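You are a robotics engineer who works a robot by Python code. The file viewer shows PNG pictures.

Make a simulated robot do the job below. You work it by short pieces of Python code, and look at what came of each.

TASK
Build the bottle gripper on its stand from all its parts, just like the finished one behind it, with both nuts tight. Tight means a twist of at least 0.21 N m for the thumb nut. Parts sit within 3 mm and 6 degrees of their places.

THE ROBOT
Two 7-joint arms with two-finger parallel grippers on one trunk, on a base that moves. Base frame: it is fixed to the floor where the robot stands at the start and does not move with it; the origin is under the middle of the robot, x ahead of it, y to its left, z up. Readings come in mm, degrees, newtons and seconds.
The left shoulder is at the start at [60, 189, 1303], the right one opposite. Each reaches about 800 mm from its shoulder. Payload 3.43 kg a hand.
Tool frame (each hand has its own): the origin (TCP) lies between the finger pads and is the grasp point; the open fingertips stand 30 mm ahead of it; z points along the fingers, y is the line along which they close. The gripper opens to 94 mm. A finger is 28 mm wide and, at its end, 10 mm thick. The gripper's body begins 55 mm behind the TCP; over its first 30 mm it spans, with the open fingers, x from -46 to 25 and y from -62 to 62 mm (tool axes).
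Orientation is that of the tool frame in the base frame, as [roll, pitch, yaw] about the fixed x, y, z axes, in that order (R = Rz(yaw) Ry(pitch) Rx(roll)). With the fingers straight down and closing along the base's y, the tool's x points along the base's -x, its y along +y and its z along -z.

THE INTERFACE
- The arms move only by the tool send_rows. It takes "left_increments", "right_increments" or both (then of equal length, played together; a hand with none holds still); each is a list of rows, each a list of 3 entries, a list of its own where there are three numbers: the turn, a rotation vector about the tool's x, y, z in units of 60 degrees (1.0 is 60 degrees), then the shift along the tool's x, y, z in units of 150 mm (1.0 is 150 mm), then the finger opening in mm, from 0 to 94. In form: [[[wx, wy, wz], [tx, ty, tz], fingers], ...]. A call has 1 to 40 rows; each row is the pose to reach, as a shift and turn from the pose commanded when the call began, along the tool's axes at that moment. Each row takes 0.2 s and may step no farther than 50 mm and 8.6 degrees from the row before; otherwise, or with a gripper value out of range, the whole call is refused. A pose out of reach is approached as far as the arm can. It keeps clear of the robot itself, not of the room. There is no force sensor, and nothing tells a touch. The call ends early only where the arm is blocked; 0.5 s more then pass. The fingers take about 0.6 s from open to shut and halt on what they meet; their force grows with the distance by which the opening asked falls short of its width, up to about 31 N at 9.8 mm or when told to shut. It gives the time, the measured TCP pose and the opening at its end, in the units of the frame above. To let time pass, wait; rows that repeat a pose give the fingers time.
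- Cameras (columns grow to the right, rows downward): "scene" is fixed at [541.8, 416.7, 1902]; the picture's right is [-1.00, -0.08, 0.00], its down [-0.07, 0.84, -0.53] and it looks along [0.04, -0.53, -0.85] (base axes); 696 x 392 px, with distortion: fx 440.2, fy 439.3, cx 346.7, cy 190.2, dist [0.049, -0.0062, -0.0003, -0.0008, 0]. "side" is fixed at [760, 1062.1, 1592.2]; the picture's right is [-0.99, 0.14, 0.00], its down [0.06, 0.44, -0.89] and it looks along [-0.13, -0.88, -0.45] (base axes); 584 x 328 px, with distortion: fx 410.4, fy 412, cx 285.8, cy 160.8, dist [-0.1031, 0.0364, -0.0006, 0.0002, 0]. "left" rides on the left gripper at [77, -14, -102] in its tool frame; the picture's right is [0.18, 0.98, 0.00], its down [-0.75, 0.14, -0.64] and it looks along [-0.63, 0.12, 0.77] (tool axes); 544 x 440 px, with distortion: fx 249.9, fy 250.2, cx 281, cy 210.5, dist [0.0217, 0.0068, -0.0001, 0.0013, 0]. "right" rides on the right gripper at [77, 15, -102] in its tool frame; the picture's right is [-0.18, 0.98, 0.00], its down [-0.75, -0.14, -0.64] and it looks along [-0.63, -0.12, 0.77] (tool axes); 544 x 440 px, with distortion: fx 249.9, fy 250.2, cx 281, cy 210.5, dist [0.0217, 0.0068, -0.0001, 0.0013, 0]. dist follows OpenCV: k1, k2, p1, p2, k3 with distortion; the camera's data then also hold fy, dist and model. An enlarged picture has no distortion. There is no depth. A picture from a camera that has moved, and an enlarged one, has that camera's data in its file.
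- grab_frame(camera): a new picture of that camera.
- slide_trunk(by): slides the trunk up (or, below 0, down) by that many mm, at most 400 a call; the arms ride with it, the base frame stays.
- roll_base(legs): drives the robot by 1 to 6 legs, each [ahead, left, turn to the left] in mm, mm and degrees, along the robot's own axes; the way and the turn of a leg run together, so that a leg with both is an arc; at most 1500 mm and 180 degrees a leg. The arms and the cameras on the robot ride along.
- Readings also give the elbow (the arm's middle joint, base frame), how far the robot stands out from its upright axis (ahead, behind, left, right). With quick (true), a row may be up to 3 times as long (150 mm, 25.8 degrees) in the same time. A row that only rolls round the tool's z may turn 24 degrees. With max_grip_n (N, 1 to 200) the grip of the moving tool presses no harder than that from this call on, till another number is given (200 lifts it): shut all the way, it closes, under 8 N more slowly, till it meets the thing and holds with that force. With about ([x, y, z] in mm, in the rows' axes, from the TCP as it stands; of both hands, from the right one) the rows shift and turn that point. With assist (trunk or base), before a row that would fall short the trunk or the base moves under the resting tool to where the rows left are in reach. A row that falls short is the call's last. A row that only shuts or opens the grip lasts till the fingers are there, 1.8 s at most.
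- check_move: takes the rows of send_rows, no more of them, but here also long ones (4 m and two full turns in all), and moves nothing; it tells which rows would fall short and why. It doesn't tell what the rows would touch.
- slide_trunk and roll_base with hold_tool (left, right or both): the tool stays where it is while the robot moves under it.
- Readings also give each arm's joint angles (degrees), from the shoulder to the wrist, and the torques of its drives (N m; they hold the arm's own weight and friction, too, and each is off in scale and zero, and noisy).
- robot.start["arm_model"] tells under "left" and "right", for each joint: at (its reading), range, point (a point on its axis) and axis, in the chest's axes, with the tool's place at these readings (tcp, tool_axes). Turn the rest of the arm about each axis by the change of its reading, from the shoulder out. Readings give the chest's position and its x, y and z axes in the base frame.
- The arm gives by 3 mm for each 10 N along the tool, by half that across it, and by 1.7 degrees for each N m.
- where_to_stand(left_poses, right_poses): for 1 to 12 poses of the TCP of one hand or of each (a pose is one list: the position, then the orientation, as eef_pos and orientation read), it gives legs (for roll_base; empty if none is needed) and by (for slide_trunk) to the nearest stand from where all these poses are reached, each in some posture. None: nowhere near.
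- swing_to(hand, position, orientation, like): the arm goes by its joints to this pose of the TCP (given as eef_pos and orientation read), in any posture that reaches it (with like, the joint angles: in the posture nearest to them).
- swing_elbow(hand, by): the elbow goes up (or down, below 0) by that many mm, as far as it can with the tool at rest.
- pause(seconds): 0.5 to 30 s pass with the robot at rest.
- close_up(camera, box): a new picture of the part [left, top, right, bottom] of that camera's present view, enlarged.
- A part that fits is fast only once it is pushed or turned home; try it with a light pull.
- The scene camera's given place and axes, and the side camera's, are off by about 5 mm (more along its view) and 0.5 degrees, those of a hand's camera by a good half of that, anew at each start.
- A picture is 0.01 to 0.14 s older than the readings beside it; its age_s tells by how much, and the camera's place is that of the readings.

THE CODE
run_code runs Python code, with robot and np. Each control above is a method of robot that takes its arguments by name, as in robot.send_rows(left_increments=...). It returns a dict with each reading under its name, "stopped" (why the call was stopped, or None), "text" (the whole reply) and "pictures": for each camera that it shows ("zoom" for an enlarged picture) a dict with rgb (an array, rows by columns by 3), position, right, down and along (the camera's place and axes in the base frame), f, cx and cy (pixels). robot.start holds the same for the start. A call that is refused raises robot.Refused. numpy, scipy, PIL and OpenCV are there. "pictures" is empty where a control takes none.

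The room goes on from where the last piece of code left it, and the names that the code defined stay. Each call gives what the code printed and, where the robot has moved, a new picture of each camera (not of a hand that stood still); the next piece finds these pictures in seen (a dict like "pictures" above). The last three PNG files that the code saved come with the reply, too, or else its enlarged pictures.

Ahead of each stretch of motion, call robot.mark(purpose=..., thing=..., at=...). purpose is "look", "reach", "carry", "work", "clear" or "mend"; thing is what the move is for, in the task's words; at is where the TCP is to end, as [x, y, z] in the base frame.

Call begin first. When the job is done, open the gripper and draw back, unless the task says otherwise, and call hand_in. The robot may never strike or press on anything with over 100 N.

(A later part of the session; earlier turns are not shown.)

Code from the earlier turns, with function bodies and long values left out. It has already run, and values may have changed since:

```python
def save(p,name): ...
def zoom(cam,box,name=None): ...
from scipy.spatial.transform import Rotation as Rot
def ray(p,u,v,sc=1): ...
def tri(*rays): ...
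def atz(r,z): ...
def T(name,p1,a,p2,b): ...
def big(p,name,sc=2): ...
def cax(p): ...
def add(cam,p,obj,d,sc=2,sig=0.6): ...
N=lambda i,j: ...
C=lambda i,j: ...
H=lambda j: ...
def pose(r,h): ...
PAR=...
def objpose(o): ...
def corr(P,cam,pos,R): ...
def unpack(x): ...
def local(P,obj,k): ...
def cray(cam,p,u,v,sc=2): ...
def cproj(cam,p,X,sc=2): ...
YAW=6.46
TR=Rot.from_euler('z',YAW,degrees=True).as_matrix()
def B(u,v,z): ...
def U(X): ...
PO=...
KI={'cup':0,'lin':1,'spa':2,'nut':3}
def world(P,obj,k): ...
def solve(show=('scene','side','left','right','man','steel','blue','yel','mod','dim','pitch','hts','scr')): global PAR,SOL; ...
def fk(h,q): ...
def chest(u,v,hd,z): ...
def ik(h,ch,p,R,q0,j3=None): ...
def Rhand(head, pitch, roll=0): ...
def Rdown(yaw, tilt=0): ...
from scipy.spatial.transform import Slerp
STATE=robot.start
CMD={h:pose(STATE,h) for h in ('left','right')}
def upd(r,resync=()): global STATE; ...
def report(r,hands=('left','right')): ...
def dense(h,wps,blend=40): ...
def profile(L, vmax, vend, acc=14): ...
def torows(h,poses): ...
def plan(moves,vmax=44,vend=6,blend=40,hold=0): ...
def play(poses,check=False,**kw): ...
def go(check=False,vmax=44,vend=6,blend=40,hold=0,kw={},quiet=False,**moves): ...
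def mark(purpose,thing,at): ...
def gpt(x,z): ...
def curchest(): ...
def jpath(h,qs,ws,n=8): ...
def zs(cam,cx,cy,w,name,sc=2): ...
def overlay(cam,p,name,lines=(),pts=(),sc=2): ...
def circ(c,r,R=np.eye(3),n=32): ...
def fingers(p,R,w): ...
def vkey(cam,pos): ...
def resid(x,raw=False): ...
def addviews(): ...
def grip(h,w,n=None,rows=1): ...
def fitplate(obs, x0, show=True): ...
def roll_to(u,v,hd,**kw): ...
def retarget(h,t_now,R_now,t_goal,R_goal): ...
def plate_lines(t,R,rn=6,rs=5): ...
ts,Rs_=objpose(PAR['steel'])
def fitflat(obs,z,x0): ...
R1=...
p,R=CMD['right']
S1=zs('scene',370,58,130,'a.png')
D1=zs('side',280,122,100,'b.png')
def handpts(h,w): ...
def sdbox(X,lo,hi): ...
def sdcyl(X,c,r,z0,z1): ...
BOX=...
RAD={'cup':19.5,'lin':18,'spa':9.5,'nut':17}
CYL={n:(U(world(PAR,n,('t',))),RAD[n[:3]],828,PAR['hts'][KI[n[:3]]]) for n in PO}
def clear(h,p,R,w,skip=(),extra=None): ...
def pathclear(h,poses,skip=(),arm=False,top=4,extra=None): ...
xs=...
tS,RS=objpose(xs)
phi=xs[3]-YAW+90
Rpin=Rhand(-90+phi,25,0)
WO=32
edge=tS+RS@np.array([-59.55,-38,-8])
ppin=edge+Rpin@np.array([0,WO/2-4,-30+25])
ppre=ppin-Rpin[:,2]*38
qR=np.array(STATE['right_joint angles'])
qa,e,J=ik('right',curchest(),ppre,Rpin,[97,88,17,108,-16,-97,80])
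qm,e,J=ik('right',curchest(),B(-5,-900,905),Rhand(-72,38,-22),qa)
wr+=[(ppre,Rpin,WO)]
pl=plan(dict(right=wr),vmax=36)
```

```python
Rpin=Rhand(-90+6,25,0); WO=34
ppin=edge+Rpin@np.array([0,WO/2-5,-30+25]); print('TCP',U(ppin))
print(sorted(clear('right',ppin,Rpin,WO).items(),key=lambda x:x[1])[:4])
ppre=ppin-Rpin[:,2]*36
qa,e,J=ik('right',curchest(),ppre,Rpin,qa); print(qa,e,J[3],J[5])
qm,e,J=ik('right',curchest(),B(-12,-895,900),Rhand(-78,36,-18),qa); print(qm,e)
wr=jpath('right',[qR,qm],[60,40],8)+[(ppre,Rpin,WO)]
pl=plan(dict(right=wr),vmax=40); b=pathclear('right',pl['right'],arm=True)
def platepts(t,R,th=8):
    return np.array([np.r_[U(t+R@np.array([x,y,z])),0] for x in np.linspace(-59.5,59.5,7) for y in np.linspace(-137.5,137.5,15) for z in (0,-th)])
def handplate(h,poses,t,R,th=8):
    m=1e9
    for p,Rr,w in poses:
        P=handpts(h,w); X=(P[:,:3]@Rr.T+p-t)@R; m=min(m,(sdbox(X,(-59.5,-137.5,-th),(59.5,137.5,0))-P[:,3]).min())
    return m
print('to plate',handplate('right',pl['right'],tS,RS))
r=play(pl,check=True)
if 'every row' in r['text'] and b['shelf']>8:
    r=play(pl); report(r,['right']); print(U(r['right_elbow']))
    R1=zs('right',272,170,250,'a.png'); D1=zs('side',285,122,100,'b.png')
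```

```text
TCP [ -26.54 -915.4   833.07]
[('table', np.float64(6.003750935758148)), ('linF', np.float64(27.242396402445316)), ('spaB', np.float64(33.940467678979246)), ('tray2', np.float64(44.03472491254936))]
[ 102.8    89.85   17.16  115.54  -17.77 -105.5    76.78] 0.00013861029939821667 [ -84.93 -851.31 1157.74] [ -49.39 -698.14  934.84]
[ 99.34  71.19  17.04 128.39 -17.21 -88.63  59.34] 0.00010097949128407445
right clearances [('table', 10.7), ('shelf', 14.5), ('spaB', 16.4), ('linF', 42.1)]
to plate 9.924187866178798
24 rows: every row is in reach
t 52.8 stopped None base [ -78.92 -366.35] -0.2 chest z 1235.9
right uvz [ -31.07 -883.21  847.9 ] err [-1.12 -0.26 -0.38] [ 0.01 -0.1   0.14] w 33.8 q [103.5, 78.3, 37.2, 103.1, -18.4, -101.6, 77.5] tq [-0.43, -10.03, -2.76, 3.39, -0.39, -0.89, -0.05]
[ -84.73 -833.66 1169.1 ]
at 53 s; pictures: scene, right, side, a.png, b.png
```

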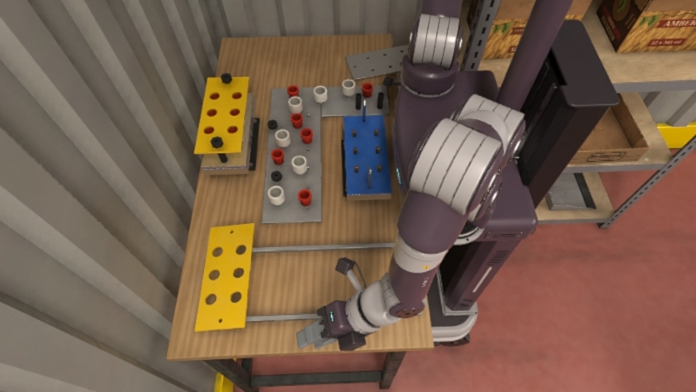

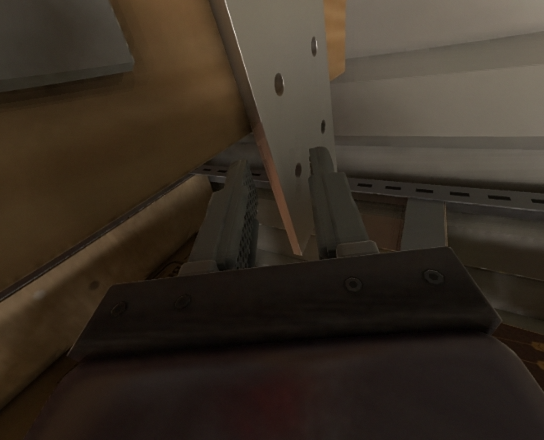

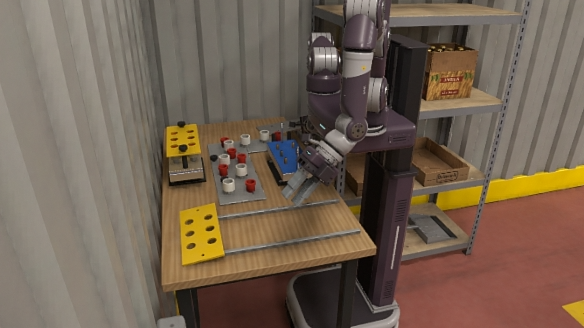

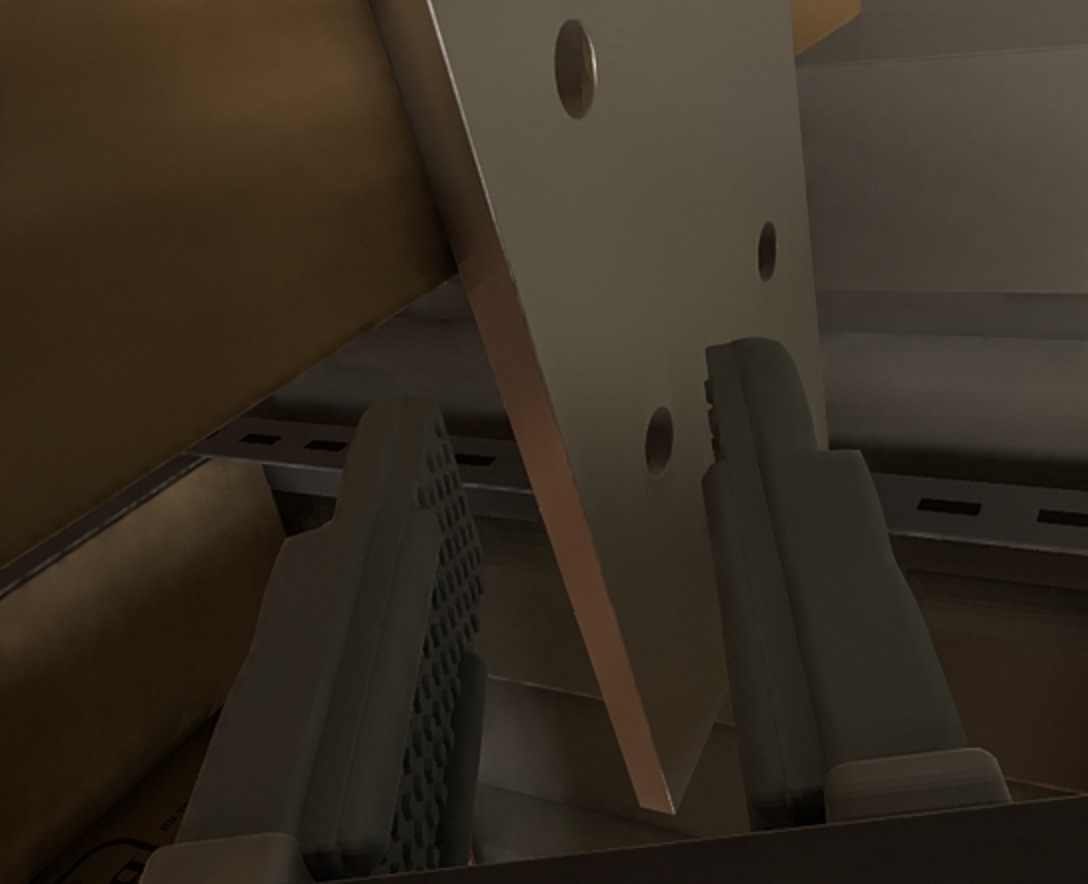

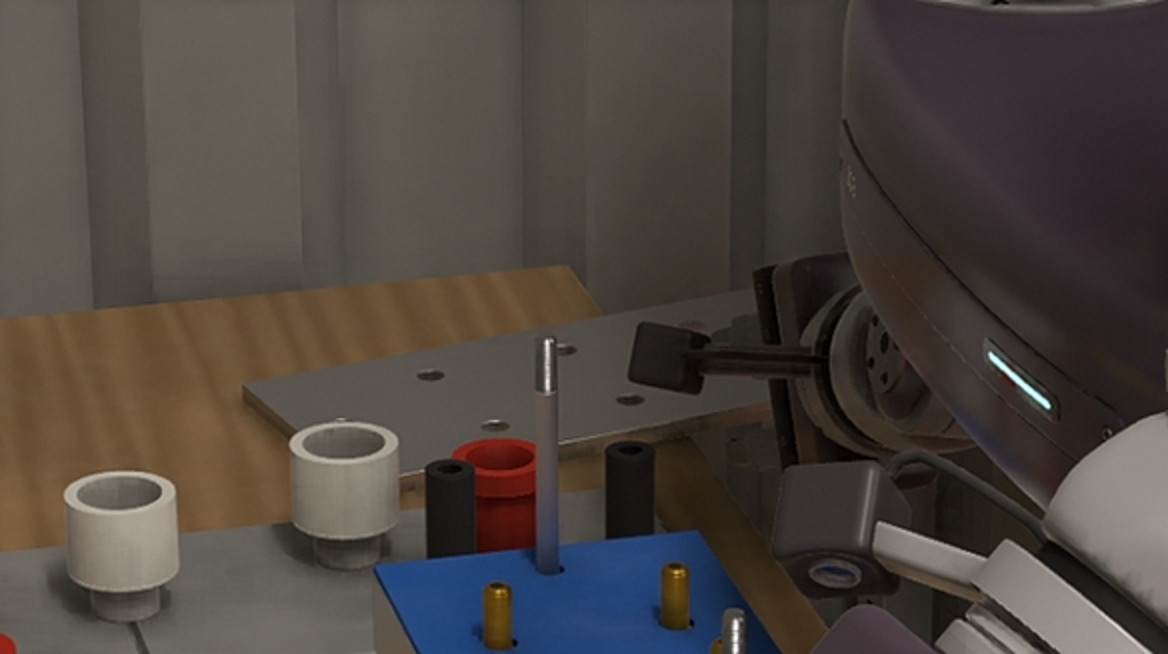

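```python
for k,uv in {N(-1,0):(576,68),N(1,-1):(767,251),N(-1,-1):(659,440),C(-1,-1):(673,812)}.items(): print(k,cproj('right',R1,tS+RS@local(PAR,'p',k))-uv)
go(right=[(ppin,Rpin,WO)],vmax=12,vend=5)
R1=zs('right',272,170,250,'a.png')
```

```text
('n', -1, 0) [ 1.31 -9.87]
('n', 1, -1) [ 0.84 -7.83]
('n', -1, -1) [ 1.87 -7.62]
('c', -1, -1) [ 4.2  -8.31]
t 54.0 stopped None base [ -78.92 -366.35] -0.2 chest z 1235.9
right uvz [ -26.97 -915.48  833.2 ] err [-0.44 -0.08  0.13] [-0.    0.    0.24] w 33.8 q [99.7, 79.9, 33.7, 98.3, -14.6, -95.9, 81.6] tq [-0.66, -10.13, -3.7, 2.25, -0.24, -0.89, 0.01]
at 54 s; pictures: scene, right, side, a.png
```

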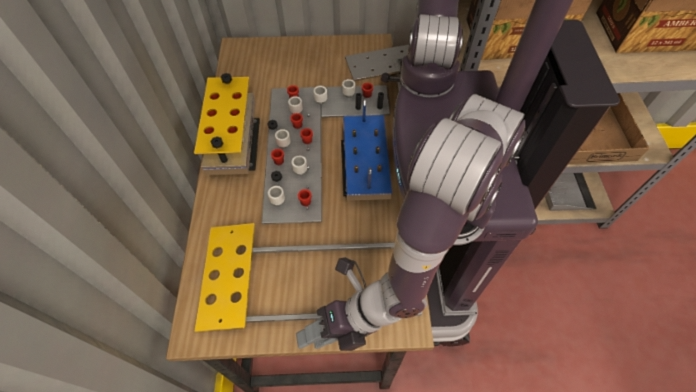

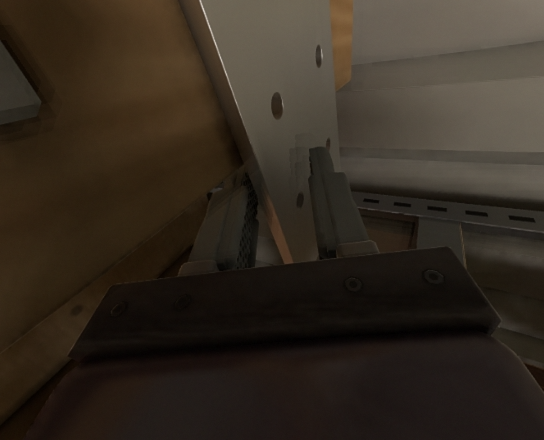

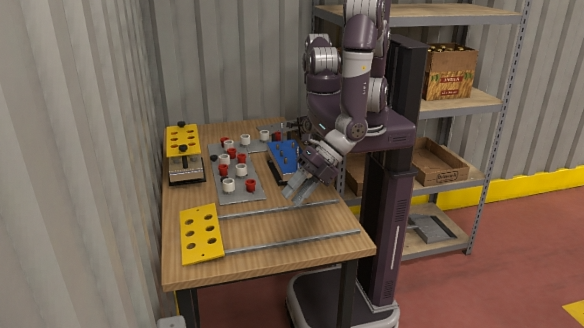

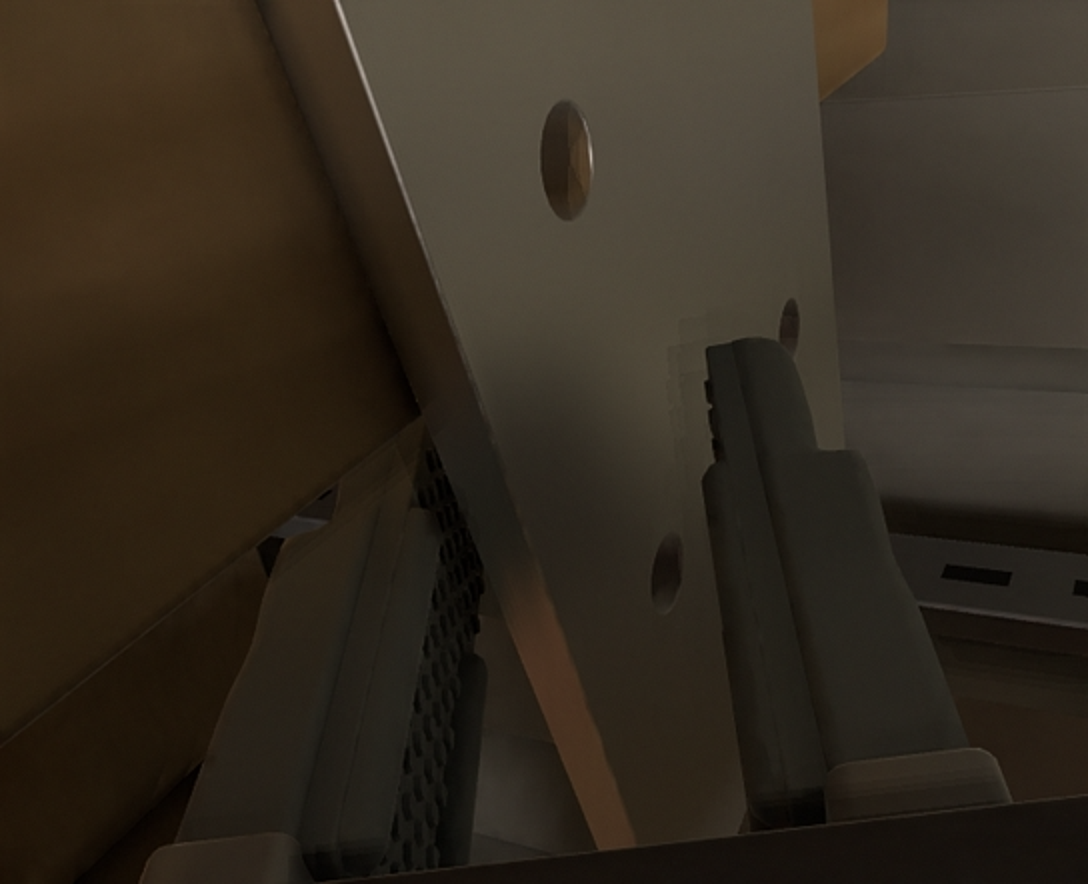

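```python
mark('carry','steel plate',B(47,-557,1000))
p,R=CMD['right']
seq=[(p+[0,0,z],R,w) for z,w in ((0,26),(1,18),(3,8),(6,0),(10,0))]
R15=Rhand(-84,15,0); sl=Slerp([0,1],Rot.from_matrix([R,R15]))
seq+=[(p+TR@[4*f,-8*f,10+30*f],sl(f).as_matrix(),0) for f in (.2,.4,.6,.8,1)]
r=play({'right':seq},check=True)
if 'every row' in r['text']:
    r=play({'right':seq}); report(r,['right']); print(U(r['right_elbow']))
    R1=zs('right',272,170,400,'a.png'); S1=zs('scene',370,58,130,'b.png'); D1=zs('side',280,122,100,'c.png')
```

```text
10 rows: every row is in reach
t 56.9 stopped None base [ -78.92 -366.35] -0.2 chest z 1235.3
right uvz [ -24.52 -922.3   871.9 ] err [-1.99  1.1  -1.17] [ 0.58  0.26 -0.26] w 7.7 q [99.0, 77.5, 36.3, 99.2, -15.0, -106.4, 81.4] tq [-0.52, -12.45, -5.08, 1.6, -0.85, -2.6, 0.24]
[ -65.57 -839.55 1175.2 ]
at 57 s; pictures: scene, right, side, a.png, b.png, c.png
```

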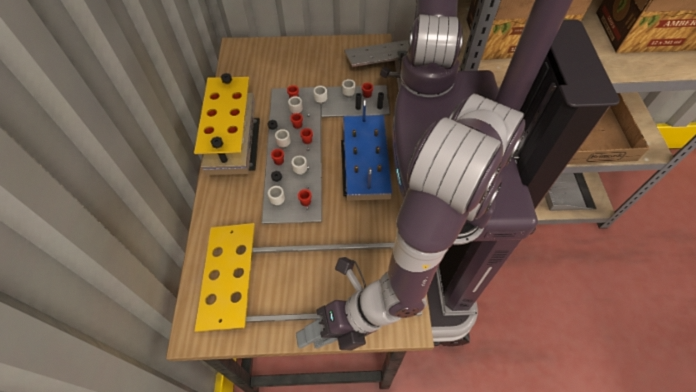

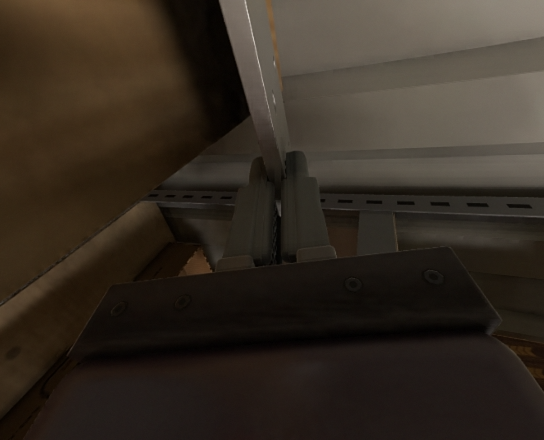

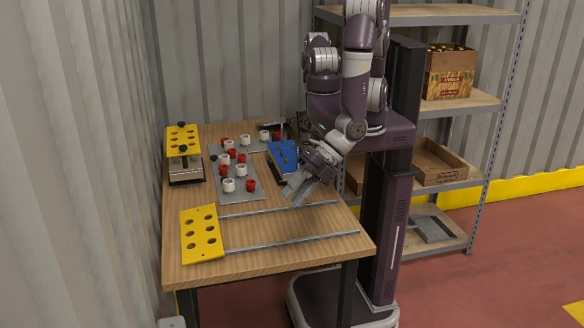

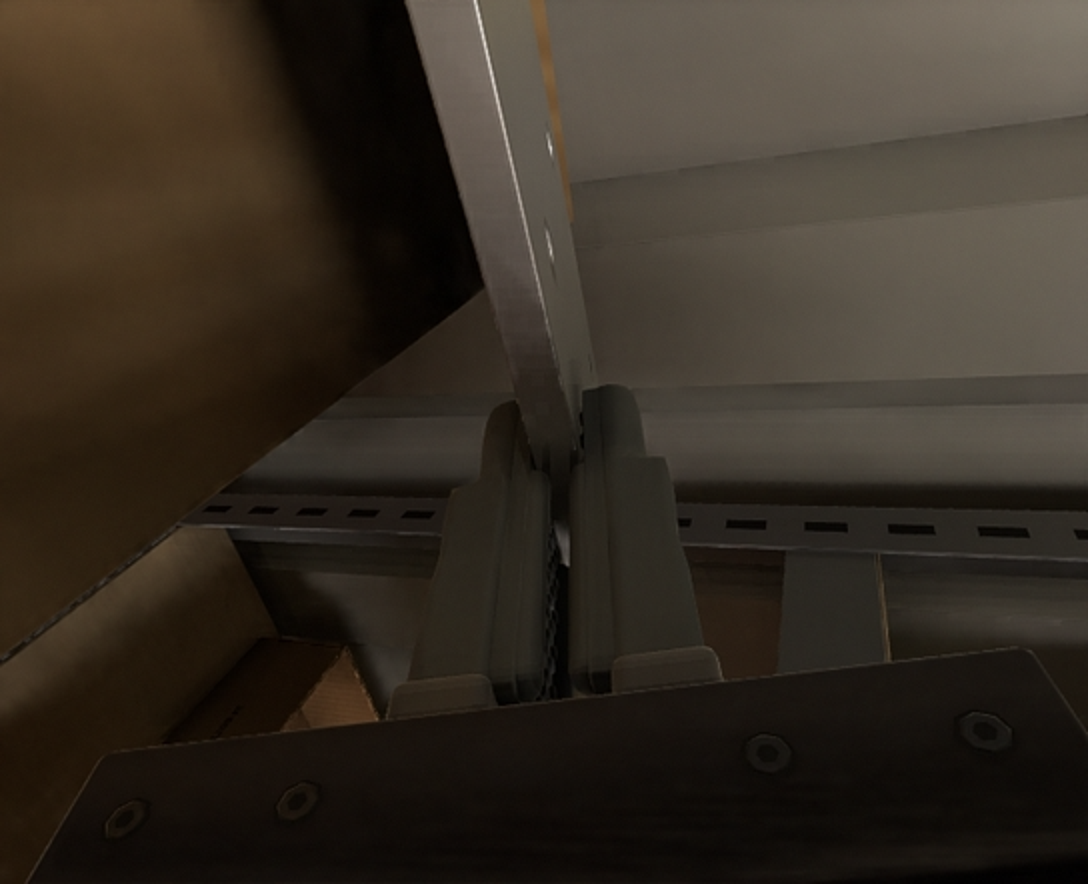

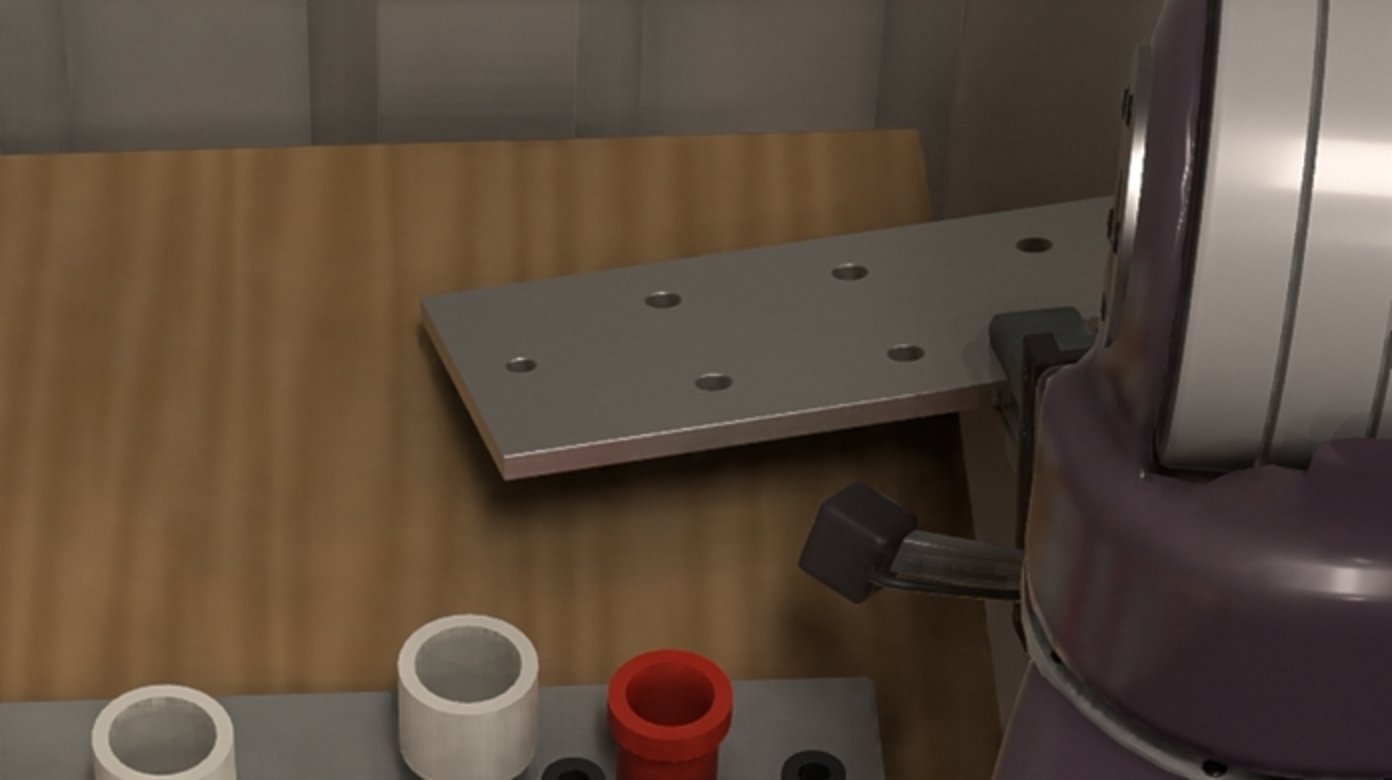

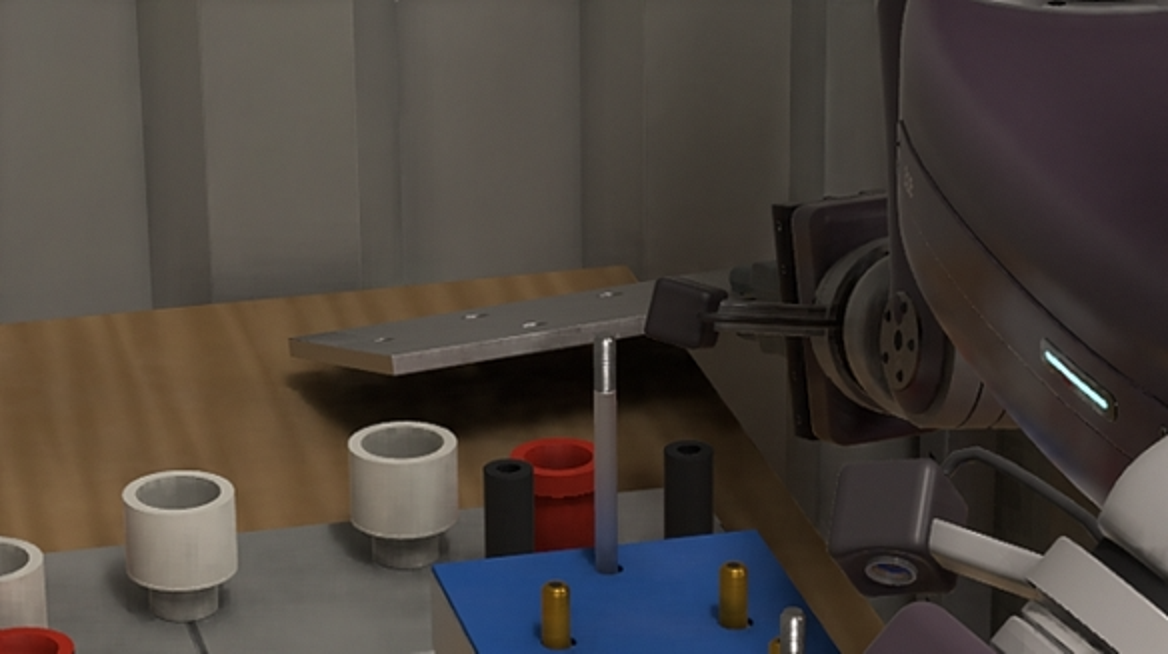

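```python
xh=fitplate([('scene',S1,{H(1):(521,364),N(1,1):(663,299),N(1,0):(850,271),N(1,-1):(1034,244),N(-1,1):(714,381),N(-1,0):(905,352),C(1,1):(421,299),C(-1,1):(504,458)}),
 ('side',D1,{C(1,1):(289,338),C(-1,1):(394,355),H(1):(383,339),N(1,1):(476,316),N(-1,1):(534,324),N(1,0):(610,293)})],np.r_[xs[:2],860,xs[3],0,15])
th_,Rh_=objpose(xh); p,R=CMD['right']; INt=R.T@(th_-p); INR=R.T@Rh_; print(INt,INR)
ex=lambda p,R: platepts(p+R@INt,R@INR)
tm,Rm_=objpose(PAR['man'])
Rfin=Rm_@INR.T; pfin=tm+[0,0,145]-Rfin@INt; print(U(pfin),Rfin[:,2]@TR)
back=400
mv=dict(right=[(B(10,-935,950),Rhand(-80,18,0),0,50),(B(130,-910,1015),Rhand(-62,14,0),0,90),(B(340,-740,1050),Rhand(-30,4,0),0,110),(pfin+TR@[back,0,0],Rfin,0)])
pl=plan(mv,vmax=32); b=pathclear('right',pl['right'],arm=True,extra=ex,top=6); r=play(pl,check=True)
```

```text
plate uvz [  26.04 -978.65  858.33] yaw -78.75 tilts [ 0.73 16.02] rms px 0.8
[42.53  1.3  61.8 ] [[ 0.09  1.    0.01]
 [-0.02 -0.01  1.  ]
 [ 1.   -0.09  0.02]]
[  60.96 -555.37 1032.04] [ 1.   -0.09  0.02]
right clearances [('stud-1', 22.5), ('model', 24.5), ('table', 25.1), ('shelf', 43.2), ('tray2', 45.6), ('spaB', 50.8)]
25 rows: every row is in reach
at 57 s; pictures: scene, side
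```

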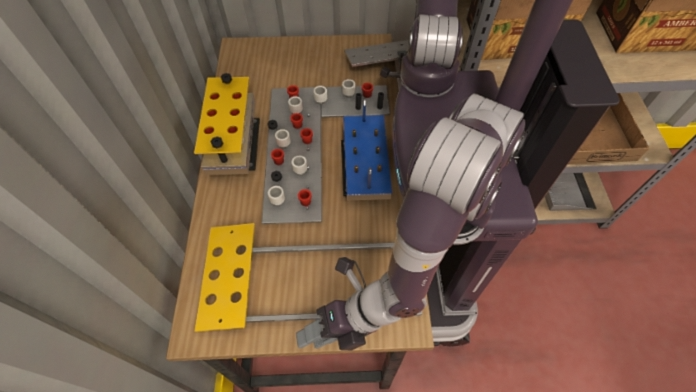

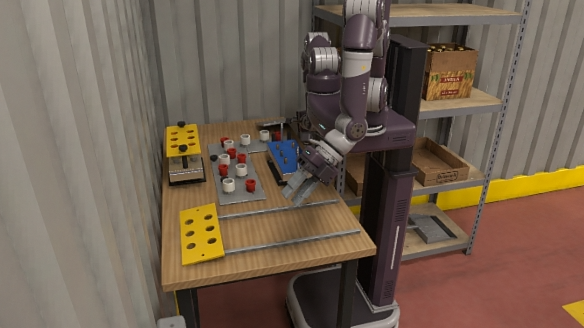

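```python
r=play(pl); report(r,['right'])
u_,v_,_=U([*STATE['robot x, y, heading'][:2],0])
roll_to(u_-back,v_,STATE['robot x, y, heading'][2]-YAW)
S1=zs('scene',366,128,165,'a.png'); D1=zs('side',292,130,97,'b.png')
```

```text
t 63.2 stopped None base [ -78.92 -366.35] -0.2 chest z 1226.5
right uvz [ 459.78 -556.76 1032.1 ] err [-1.18 -1.39  0.06] [-0.21  0.04 -0.19] w 7.7 q [-4.6, 42.9, 49.4, 93.6, 9.7, -96.9, 91.4] tq [-0.04, -15.04, -10.3, -1.69, -0.23, -2.73, 0.22]
leg [-399.99844035982426, -1.1170092694970535, 0.0]
t 65.9 stopped None base [-478.1  -363.22] -0.4 chest z 1225.5
left uvz [-142.4   27.6 1068.1] err [0. 0. 0.] [0. 0. 0.] w 29.3 q [55.9, 8.5, 33.7, 130.8, -51.9, -40.4, 98.0] tq [0.49, -8.5, -6.36, -1.7, -0.05, -0.83, -0.02]
right uvz [  56.78 -558.03 1030.1 ] err [0. 0. 0.] [0. 0. 0.] w 7.7 q [-4.5, 43.0, 49.4, 93.6, 9.6, -96.9, 91.4] tq [-0.65, -15.06, -9.72, -1.36, -0.06, -2.94, 0.34]
at 66 s; pictures: scene, right, left, side, a.png, b.png
```

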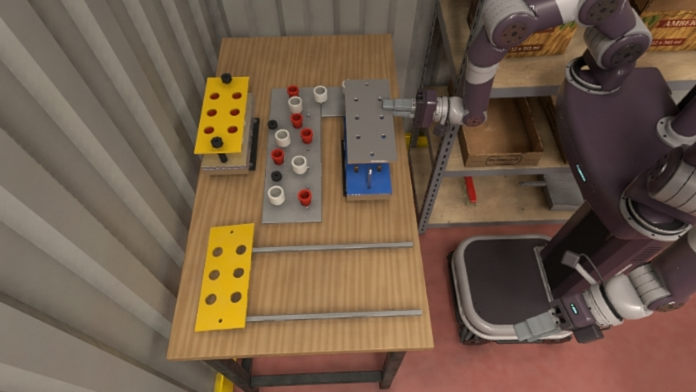

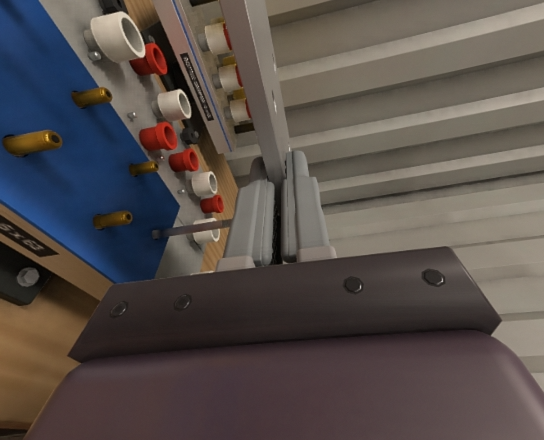

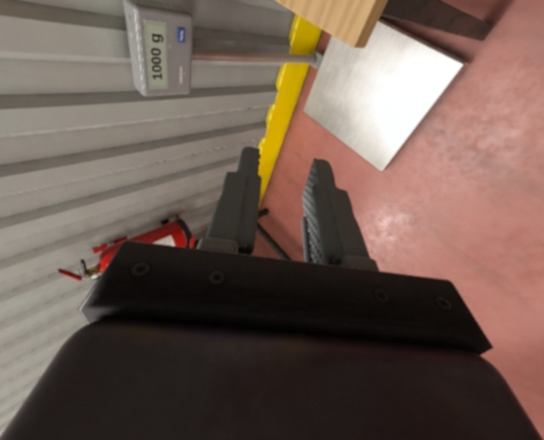

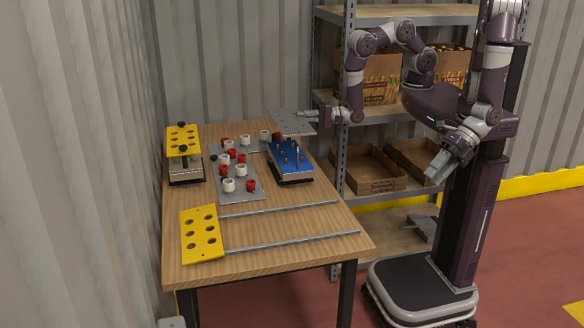

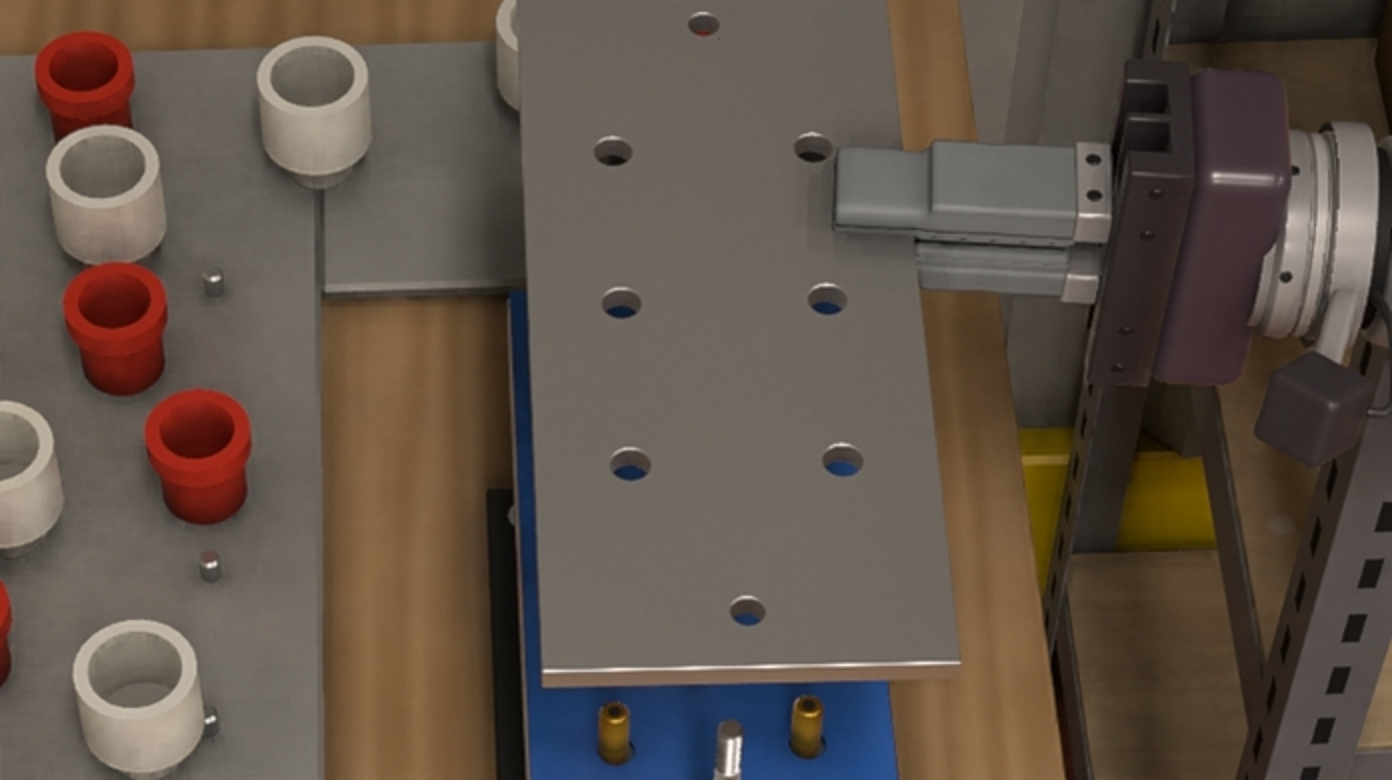

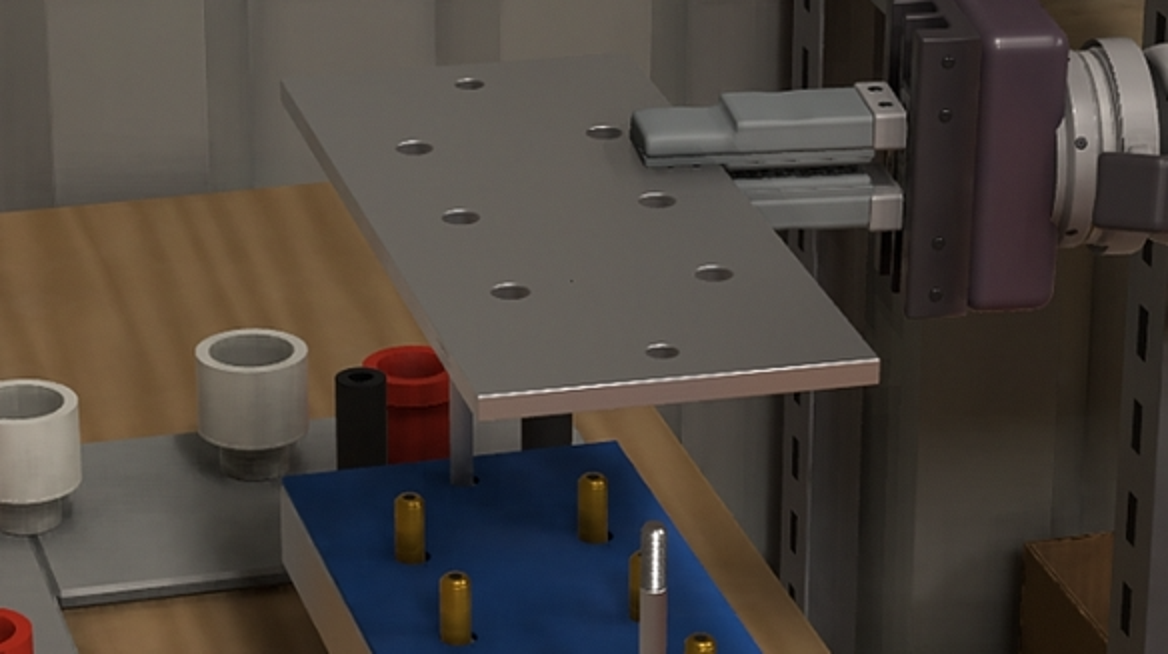

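```python
kh=[H(-1),H(1),N(1,-1),N(1,0),N(1,1),N(-1,-1),N(-1,0),N(-1,1)]
o=[('scene',S1,dict(zip(kh+[C(1,1),C(-1,1)],[(704,23),(747,610),(613,150),(621,302),(631,463),(813,146),(827,298),(843,459),(543,669),(960,661)]))),
   ('side',D1,dict(zip(kh+[C(1,1),C(-1,1)],[(469,83),(661,350),(414,147),(460,216),(510,290),(603,131),(656,200),(713,272),(478,398),(879,358)])))]
x5=fitplate(o,np.r_[tm+[0,0,140],YAW,0,0]); t5,R5=objpose(x5)
pa,Ra_=retarget('right',t5,R5,tm+[0,0,92+8+3],Rm_)
go(right=[(pa,Ra_,0)],vmax=14,vend=5)
S1=zs('scene',366,134,165,'a.png'); D1=zs('side',292,135,97,'b.png')
```

```text
plate uvz [ 122.61 -521.82 1036.18] yaw -0.43 tilts [ 0.02 -0.46] rms px 0.71
t 67.0 stopped None base [-478.   -363.23] -0.4 chest z 1225.7
right uvz [  58.65 -555.73  989.6 ] err [-1.97 -0.55  2.19] [-0.15 -0.14 -0.3 ] w 7.7 q [-4.9, 51.7, 49.4, 86.0, 9.9, -97.7, 91.6] tq [-0.34, -15.56, -9.31, -1.22, -0.22, -2.81, 0.3]
at 67 s; pictures: scene, right, side, a.png, b.png
```

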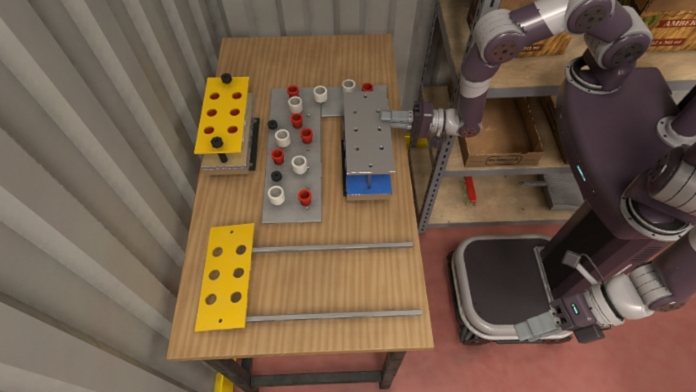

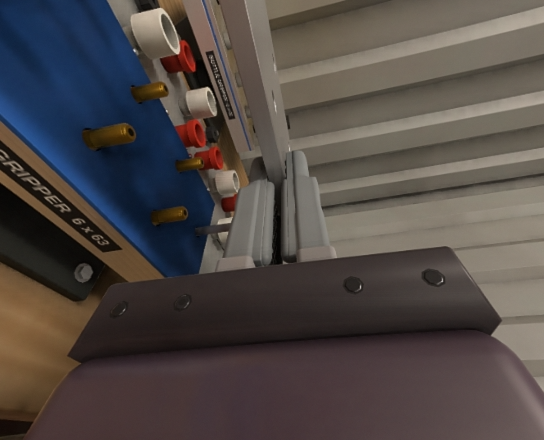

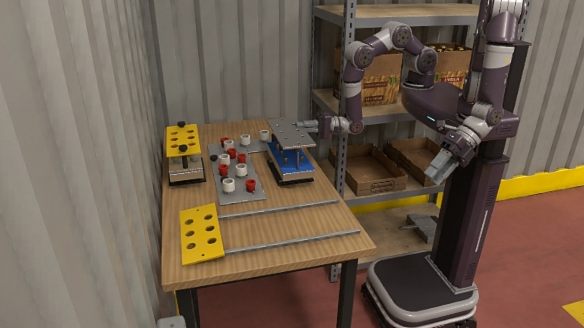

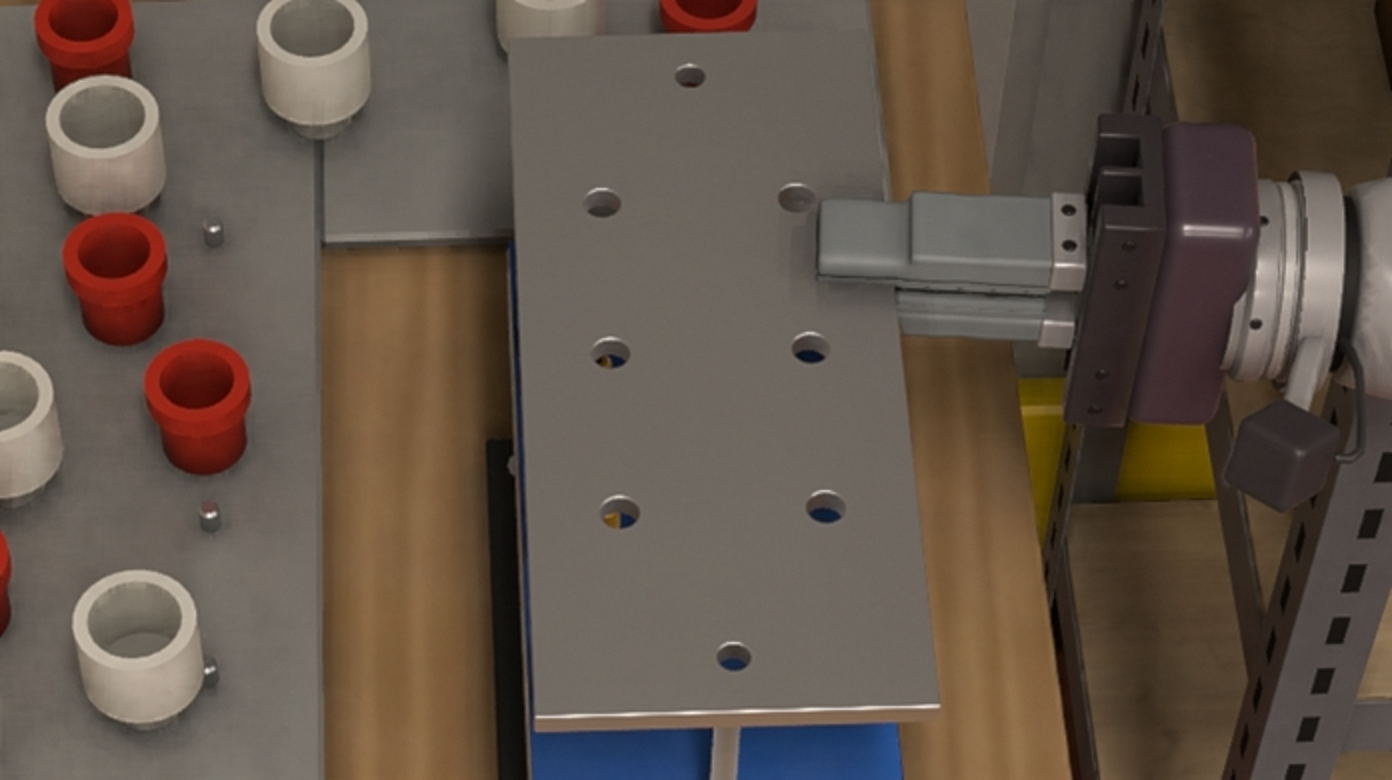

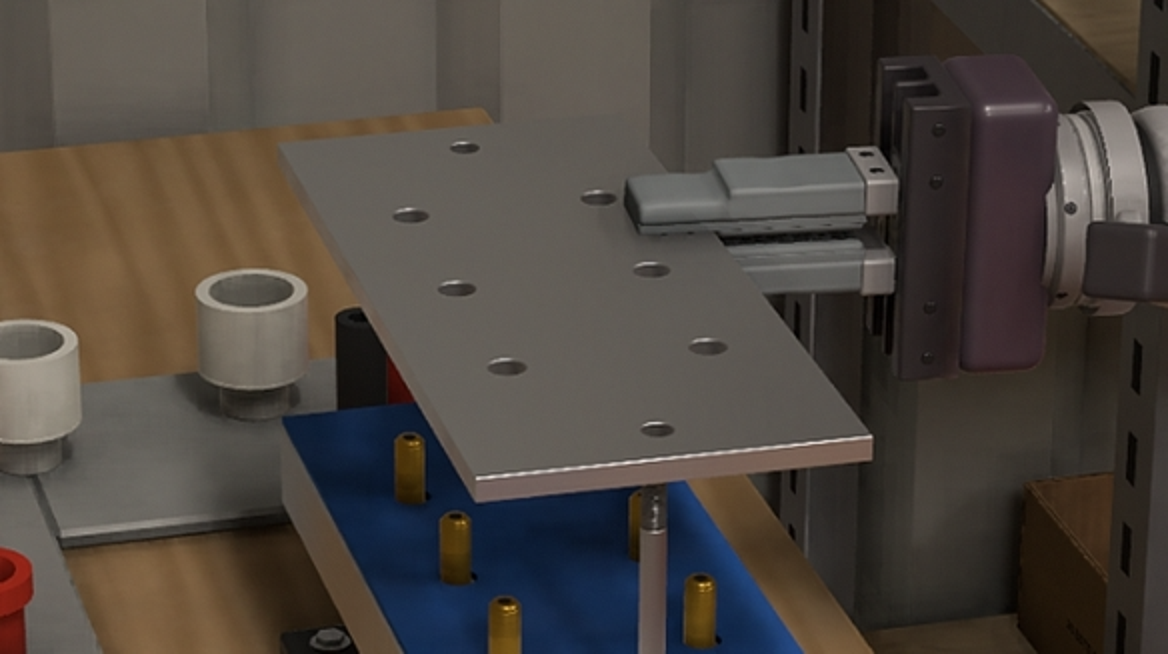

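```python
o=[('scene',S1,dict(zip(kh+[C(1,1),C(-1,1)],[(690,75),(734,656),(602,202),(610,352),(619,511),(796,196),(811,347),(826,506),(535,717),(939,707)]))),
   ('side',D1,dict(zip(kh+[C(1,1),C(-1,1)],[(464,147),(656,428),(410,214),(456,287),(506,366),(598,197),(651,269),(708,345),(474,480),(872,435)])))]
x5=fitplate(o,x5); t5,R5=objpose(x5)
errs=[(t5+R5@local(PAR,'p',H(j))-world(PAR,'man',H(j)))@TR for j in (-1,1)]; print(errs)
```

```text
plate uvz [ 125.38 -517.69  994.48] yaw -0.26 tilts [-0.02 -0.13] rms px 0.8
[array([-1.33,  0.82, 12.53]), array([-0.39,  0.82, 12.45])]
at 67 s; pictures: none, as the robot has not moved
```

```python
pa,Ra_=retarget('right',t5,R5,tm+[0,0,92-4],Rm_)
r=play({'right':[(pa+[0,0,z],Ra_,0) for z in (15.5,13.5,11,8,4,0)]}); report(r,['right'])
S1=zs('scene',366,138,165,'a.png'); D1=zs('side',292,138,97,'b.png')
```

```text
t 68.5 stopped None base [-478.   -363.23] -0.4 chest z 1225.7
right uvz [  61.07 -557.41  971.6 ] err [-0.54 -1.16  0.57] [-0.14  0.13 -0.02] w 7.7 q [-4.1, 55.4, 49.1, 82.7, 8.5, -97.5, 91.4] tq [-0.2, -16.13, -9.17, -1.54, -0.17, -2.88, 0.26]
at 69 s; pictures: scene, right, side, a.png, b.png
```

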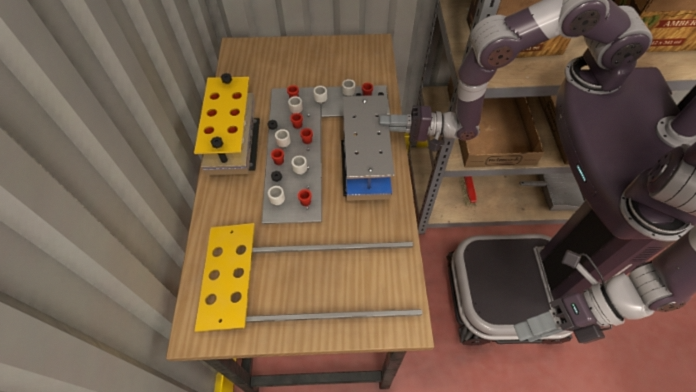

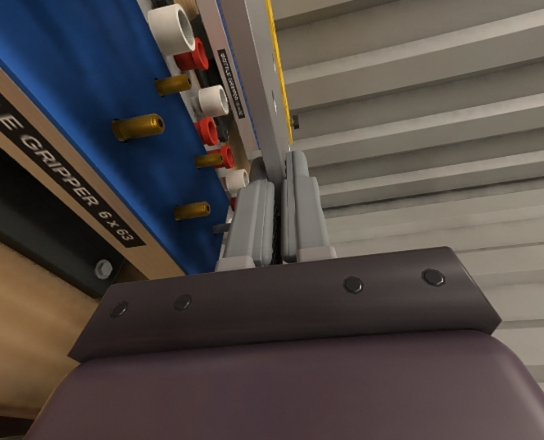

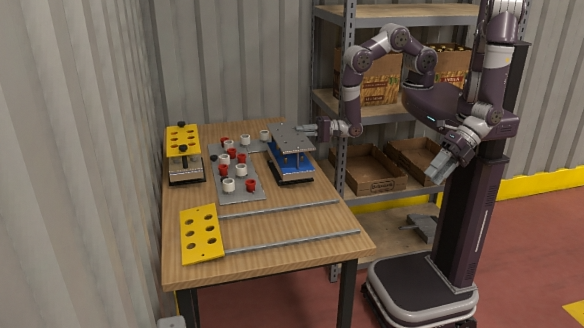

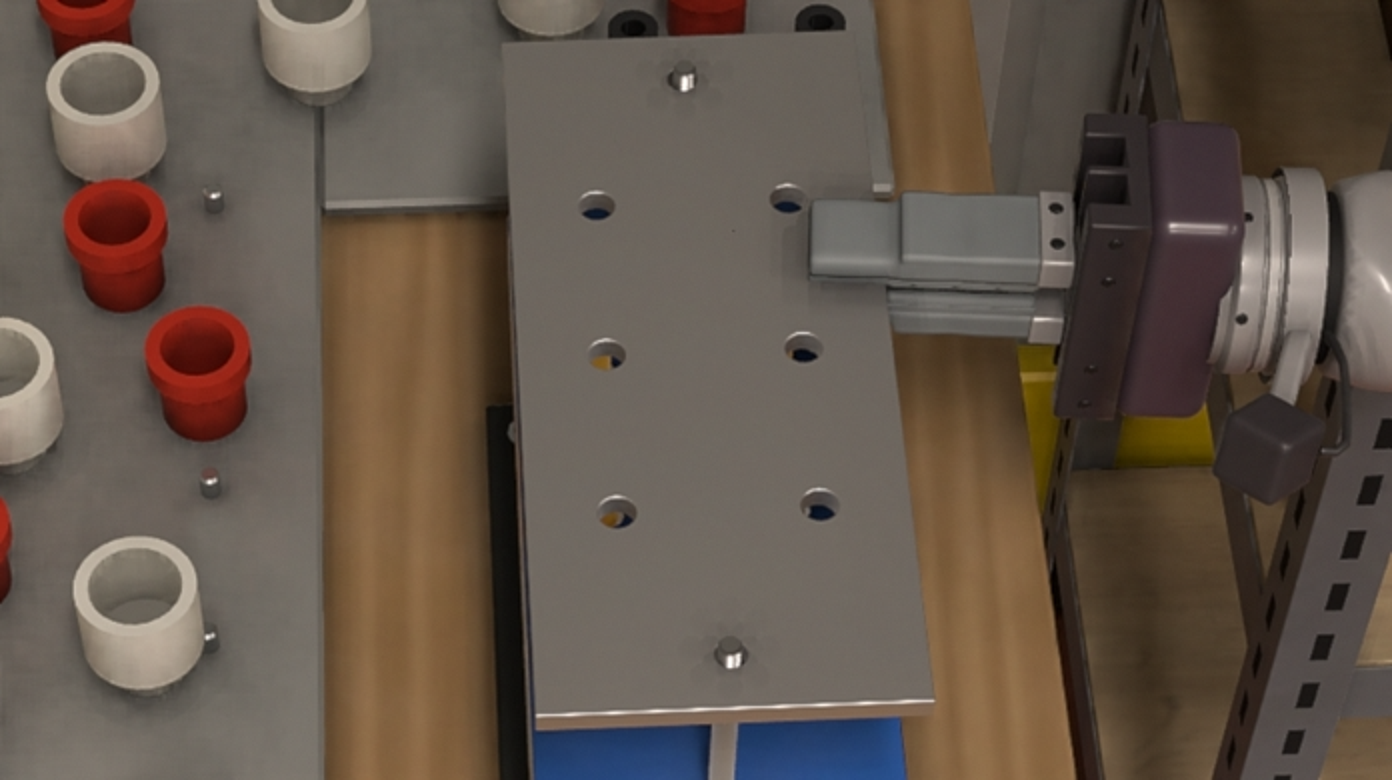

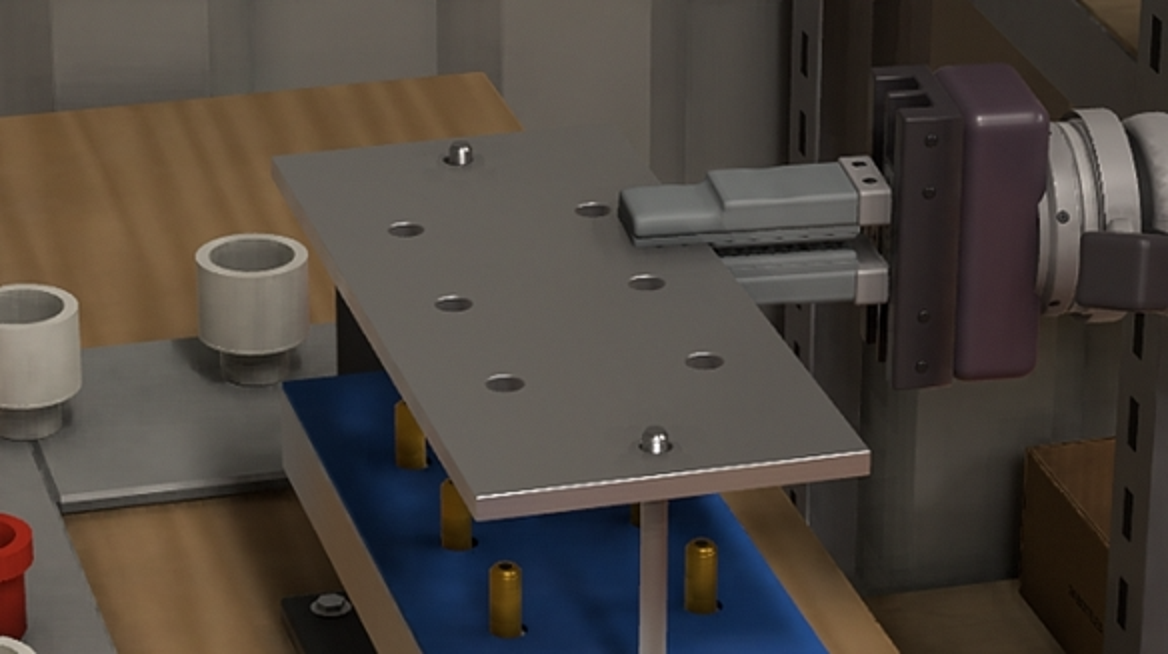

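```python
p,R=CMD['right']
go(right=[(p+TR@[-0.3,0,-62.5],R,0)],vmax=12,vend=4)
S1=zs('scene',366,152,165,'a.png'); D1=zs('side',297,155,97,'b.png')
```

```text
t 70.1 stopped None base [-478.   -363.23] -0.4 chest z 1225.7
right uvz [  61.89 -556.4   909.7 ] err [ 0.58 -0.14  1.17] [-0.15  0.03 -0.12] w 7.7 q [-4.4, 69.3, 47.0, 70.7, 8.9, -97.3, 91.4] tq [-0.8, -16.08, -8.55, -1.5, -0.16, -2.73, 0.28]
at 70 s; pictures: scene, right, side, a.png, b.png
```

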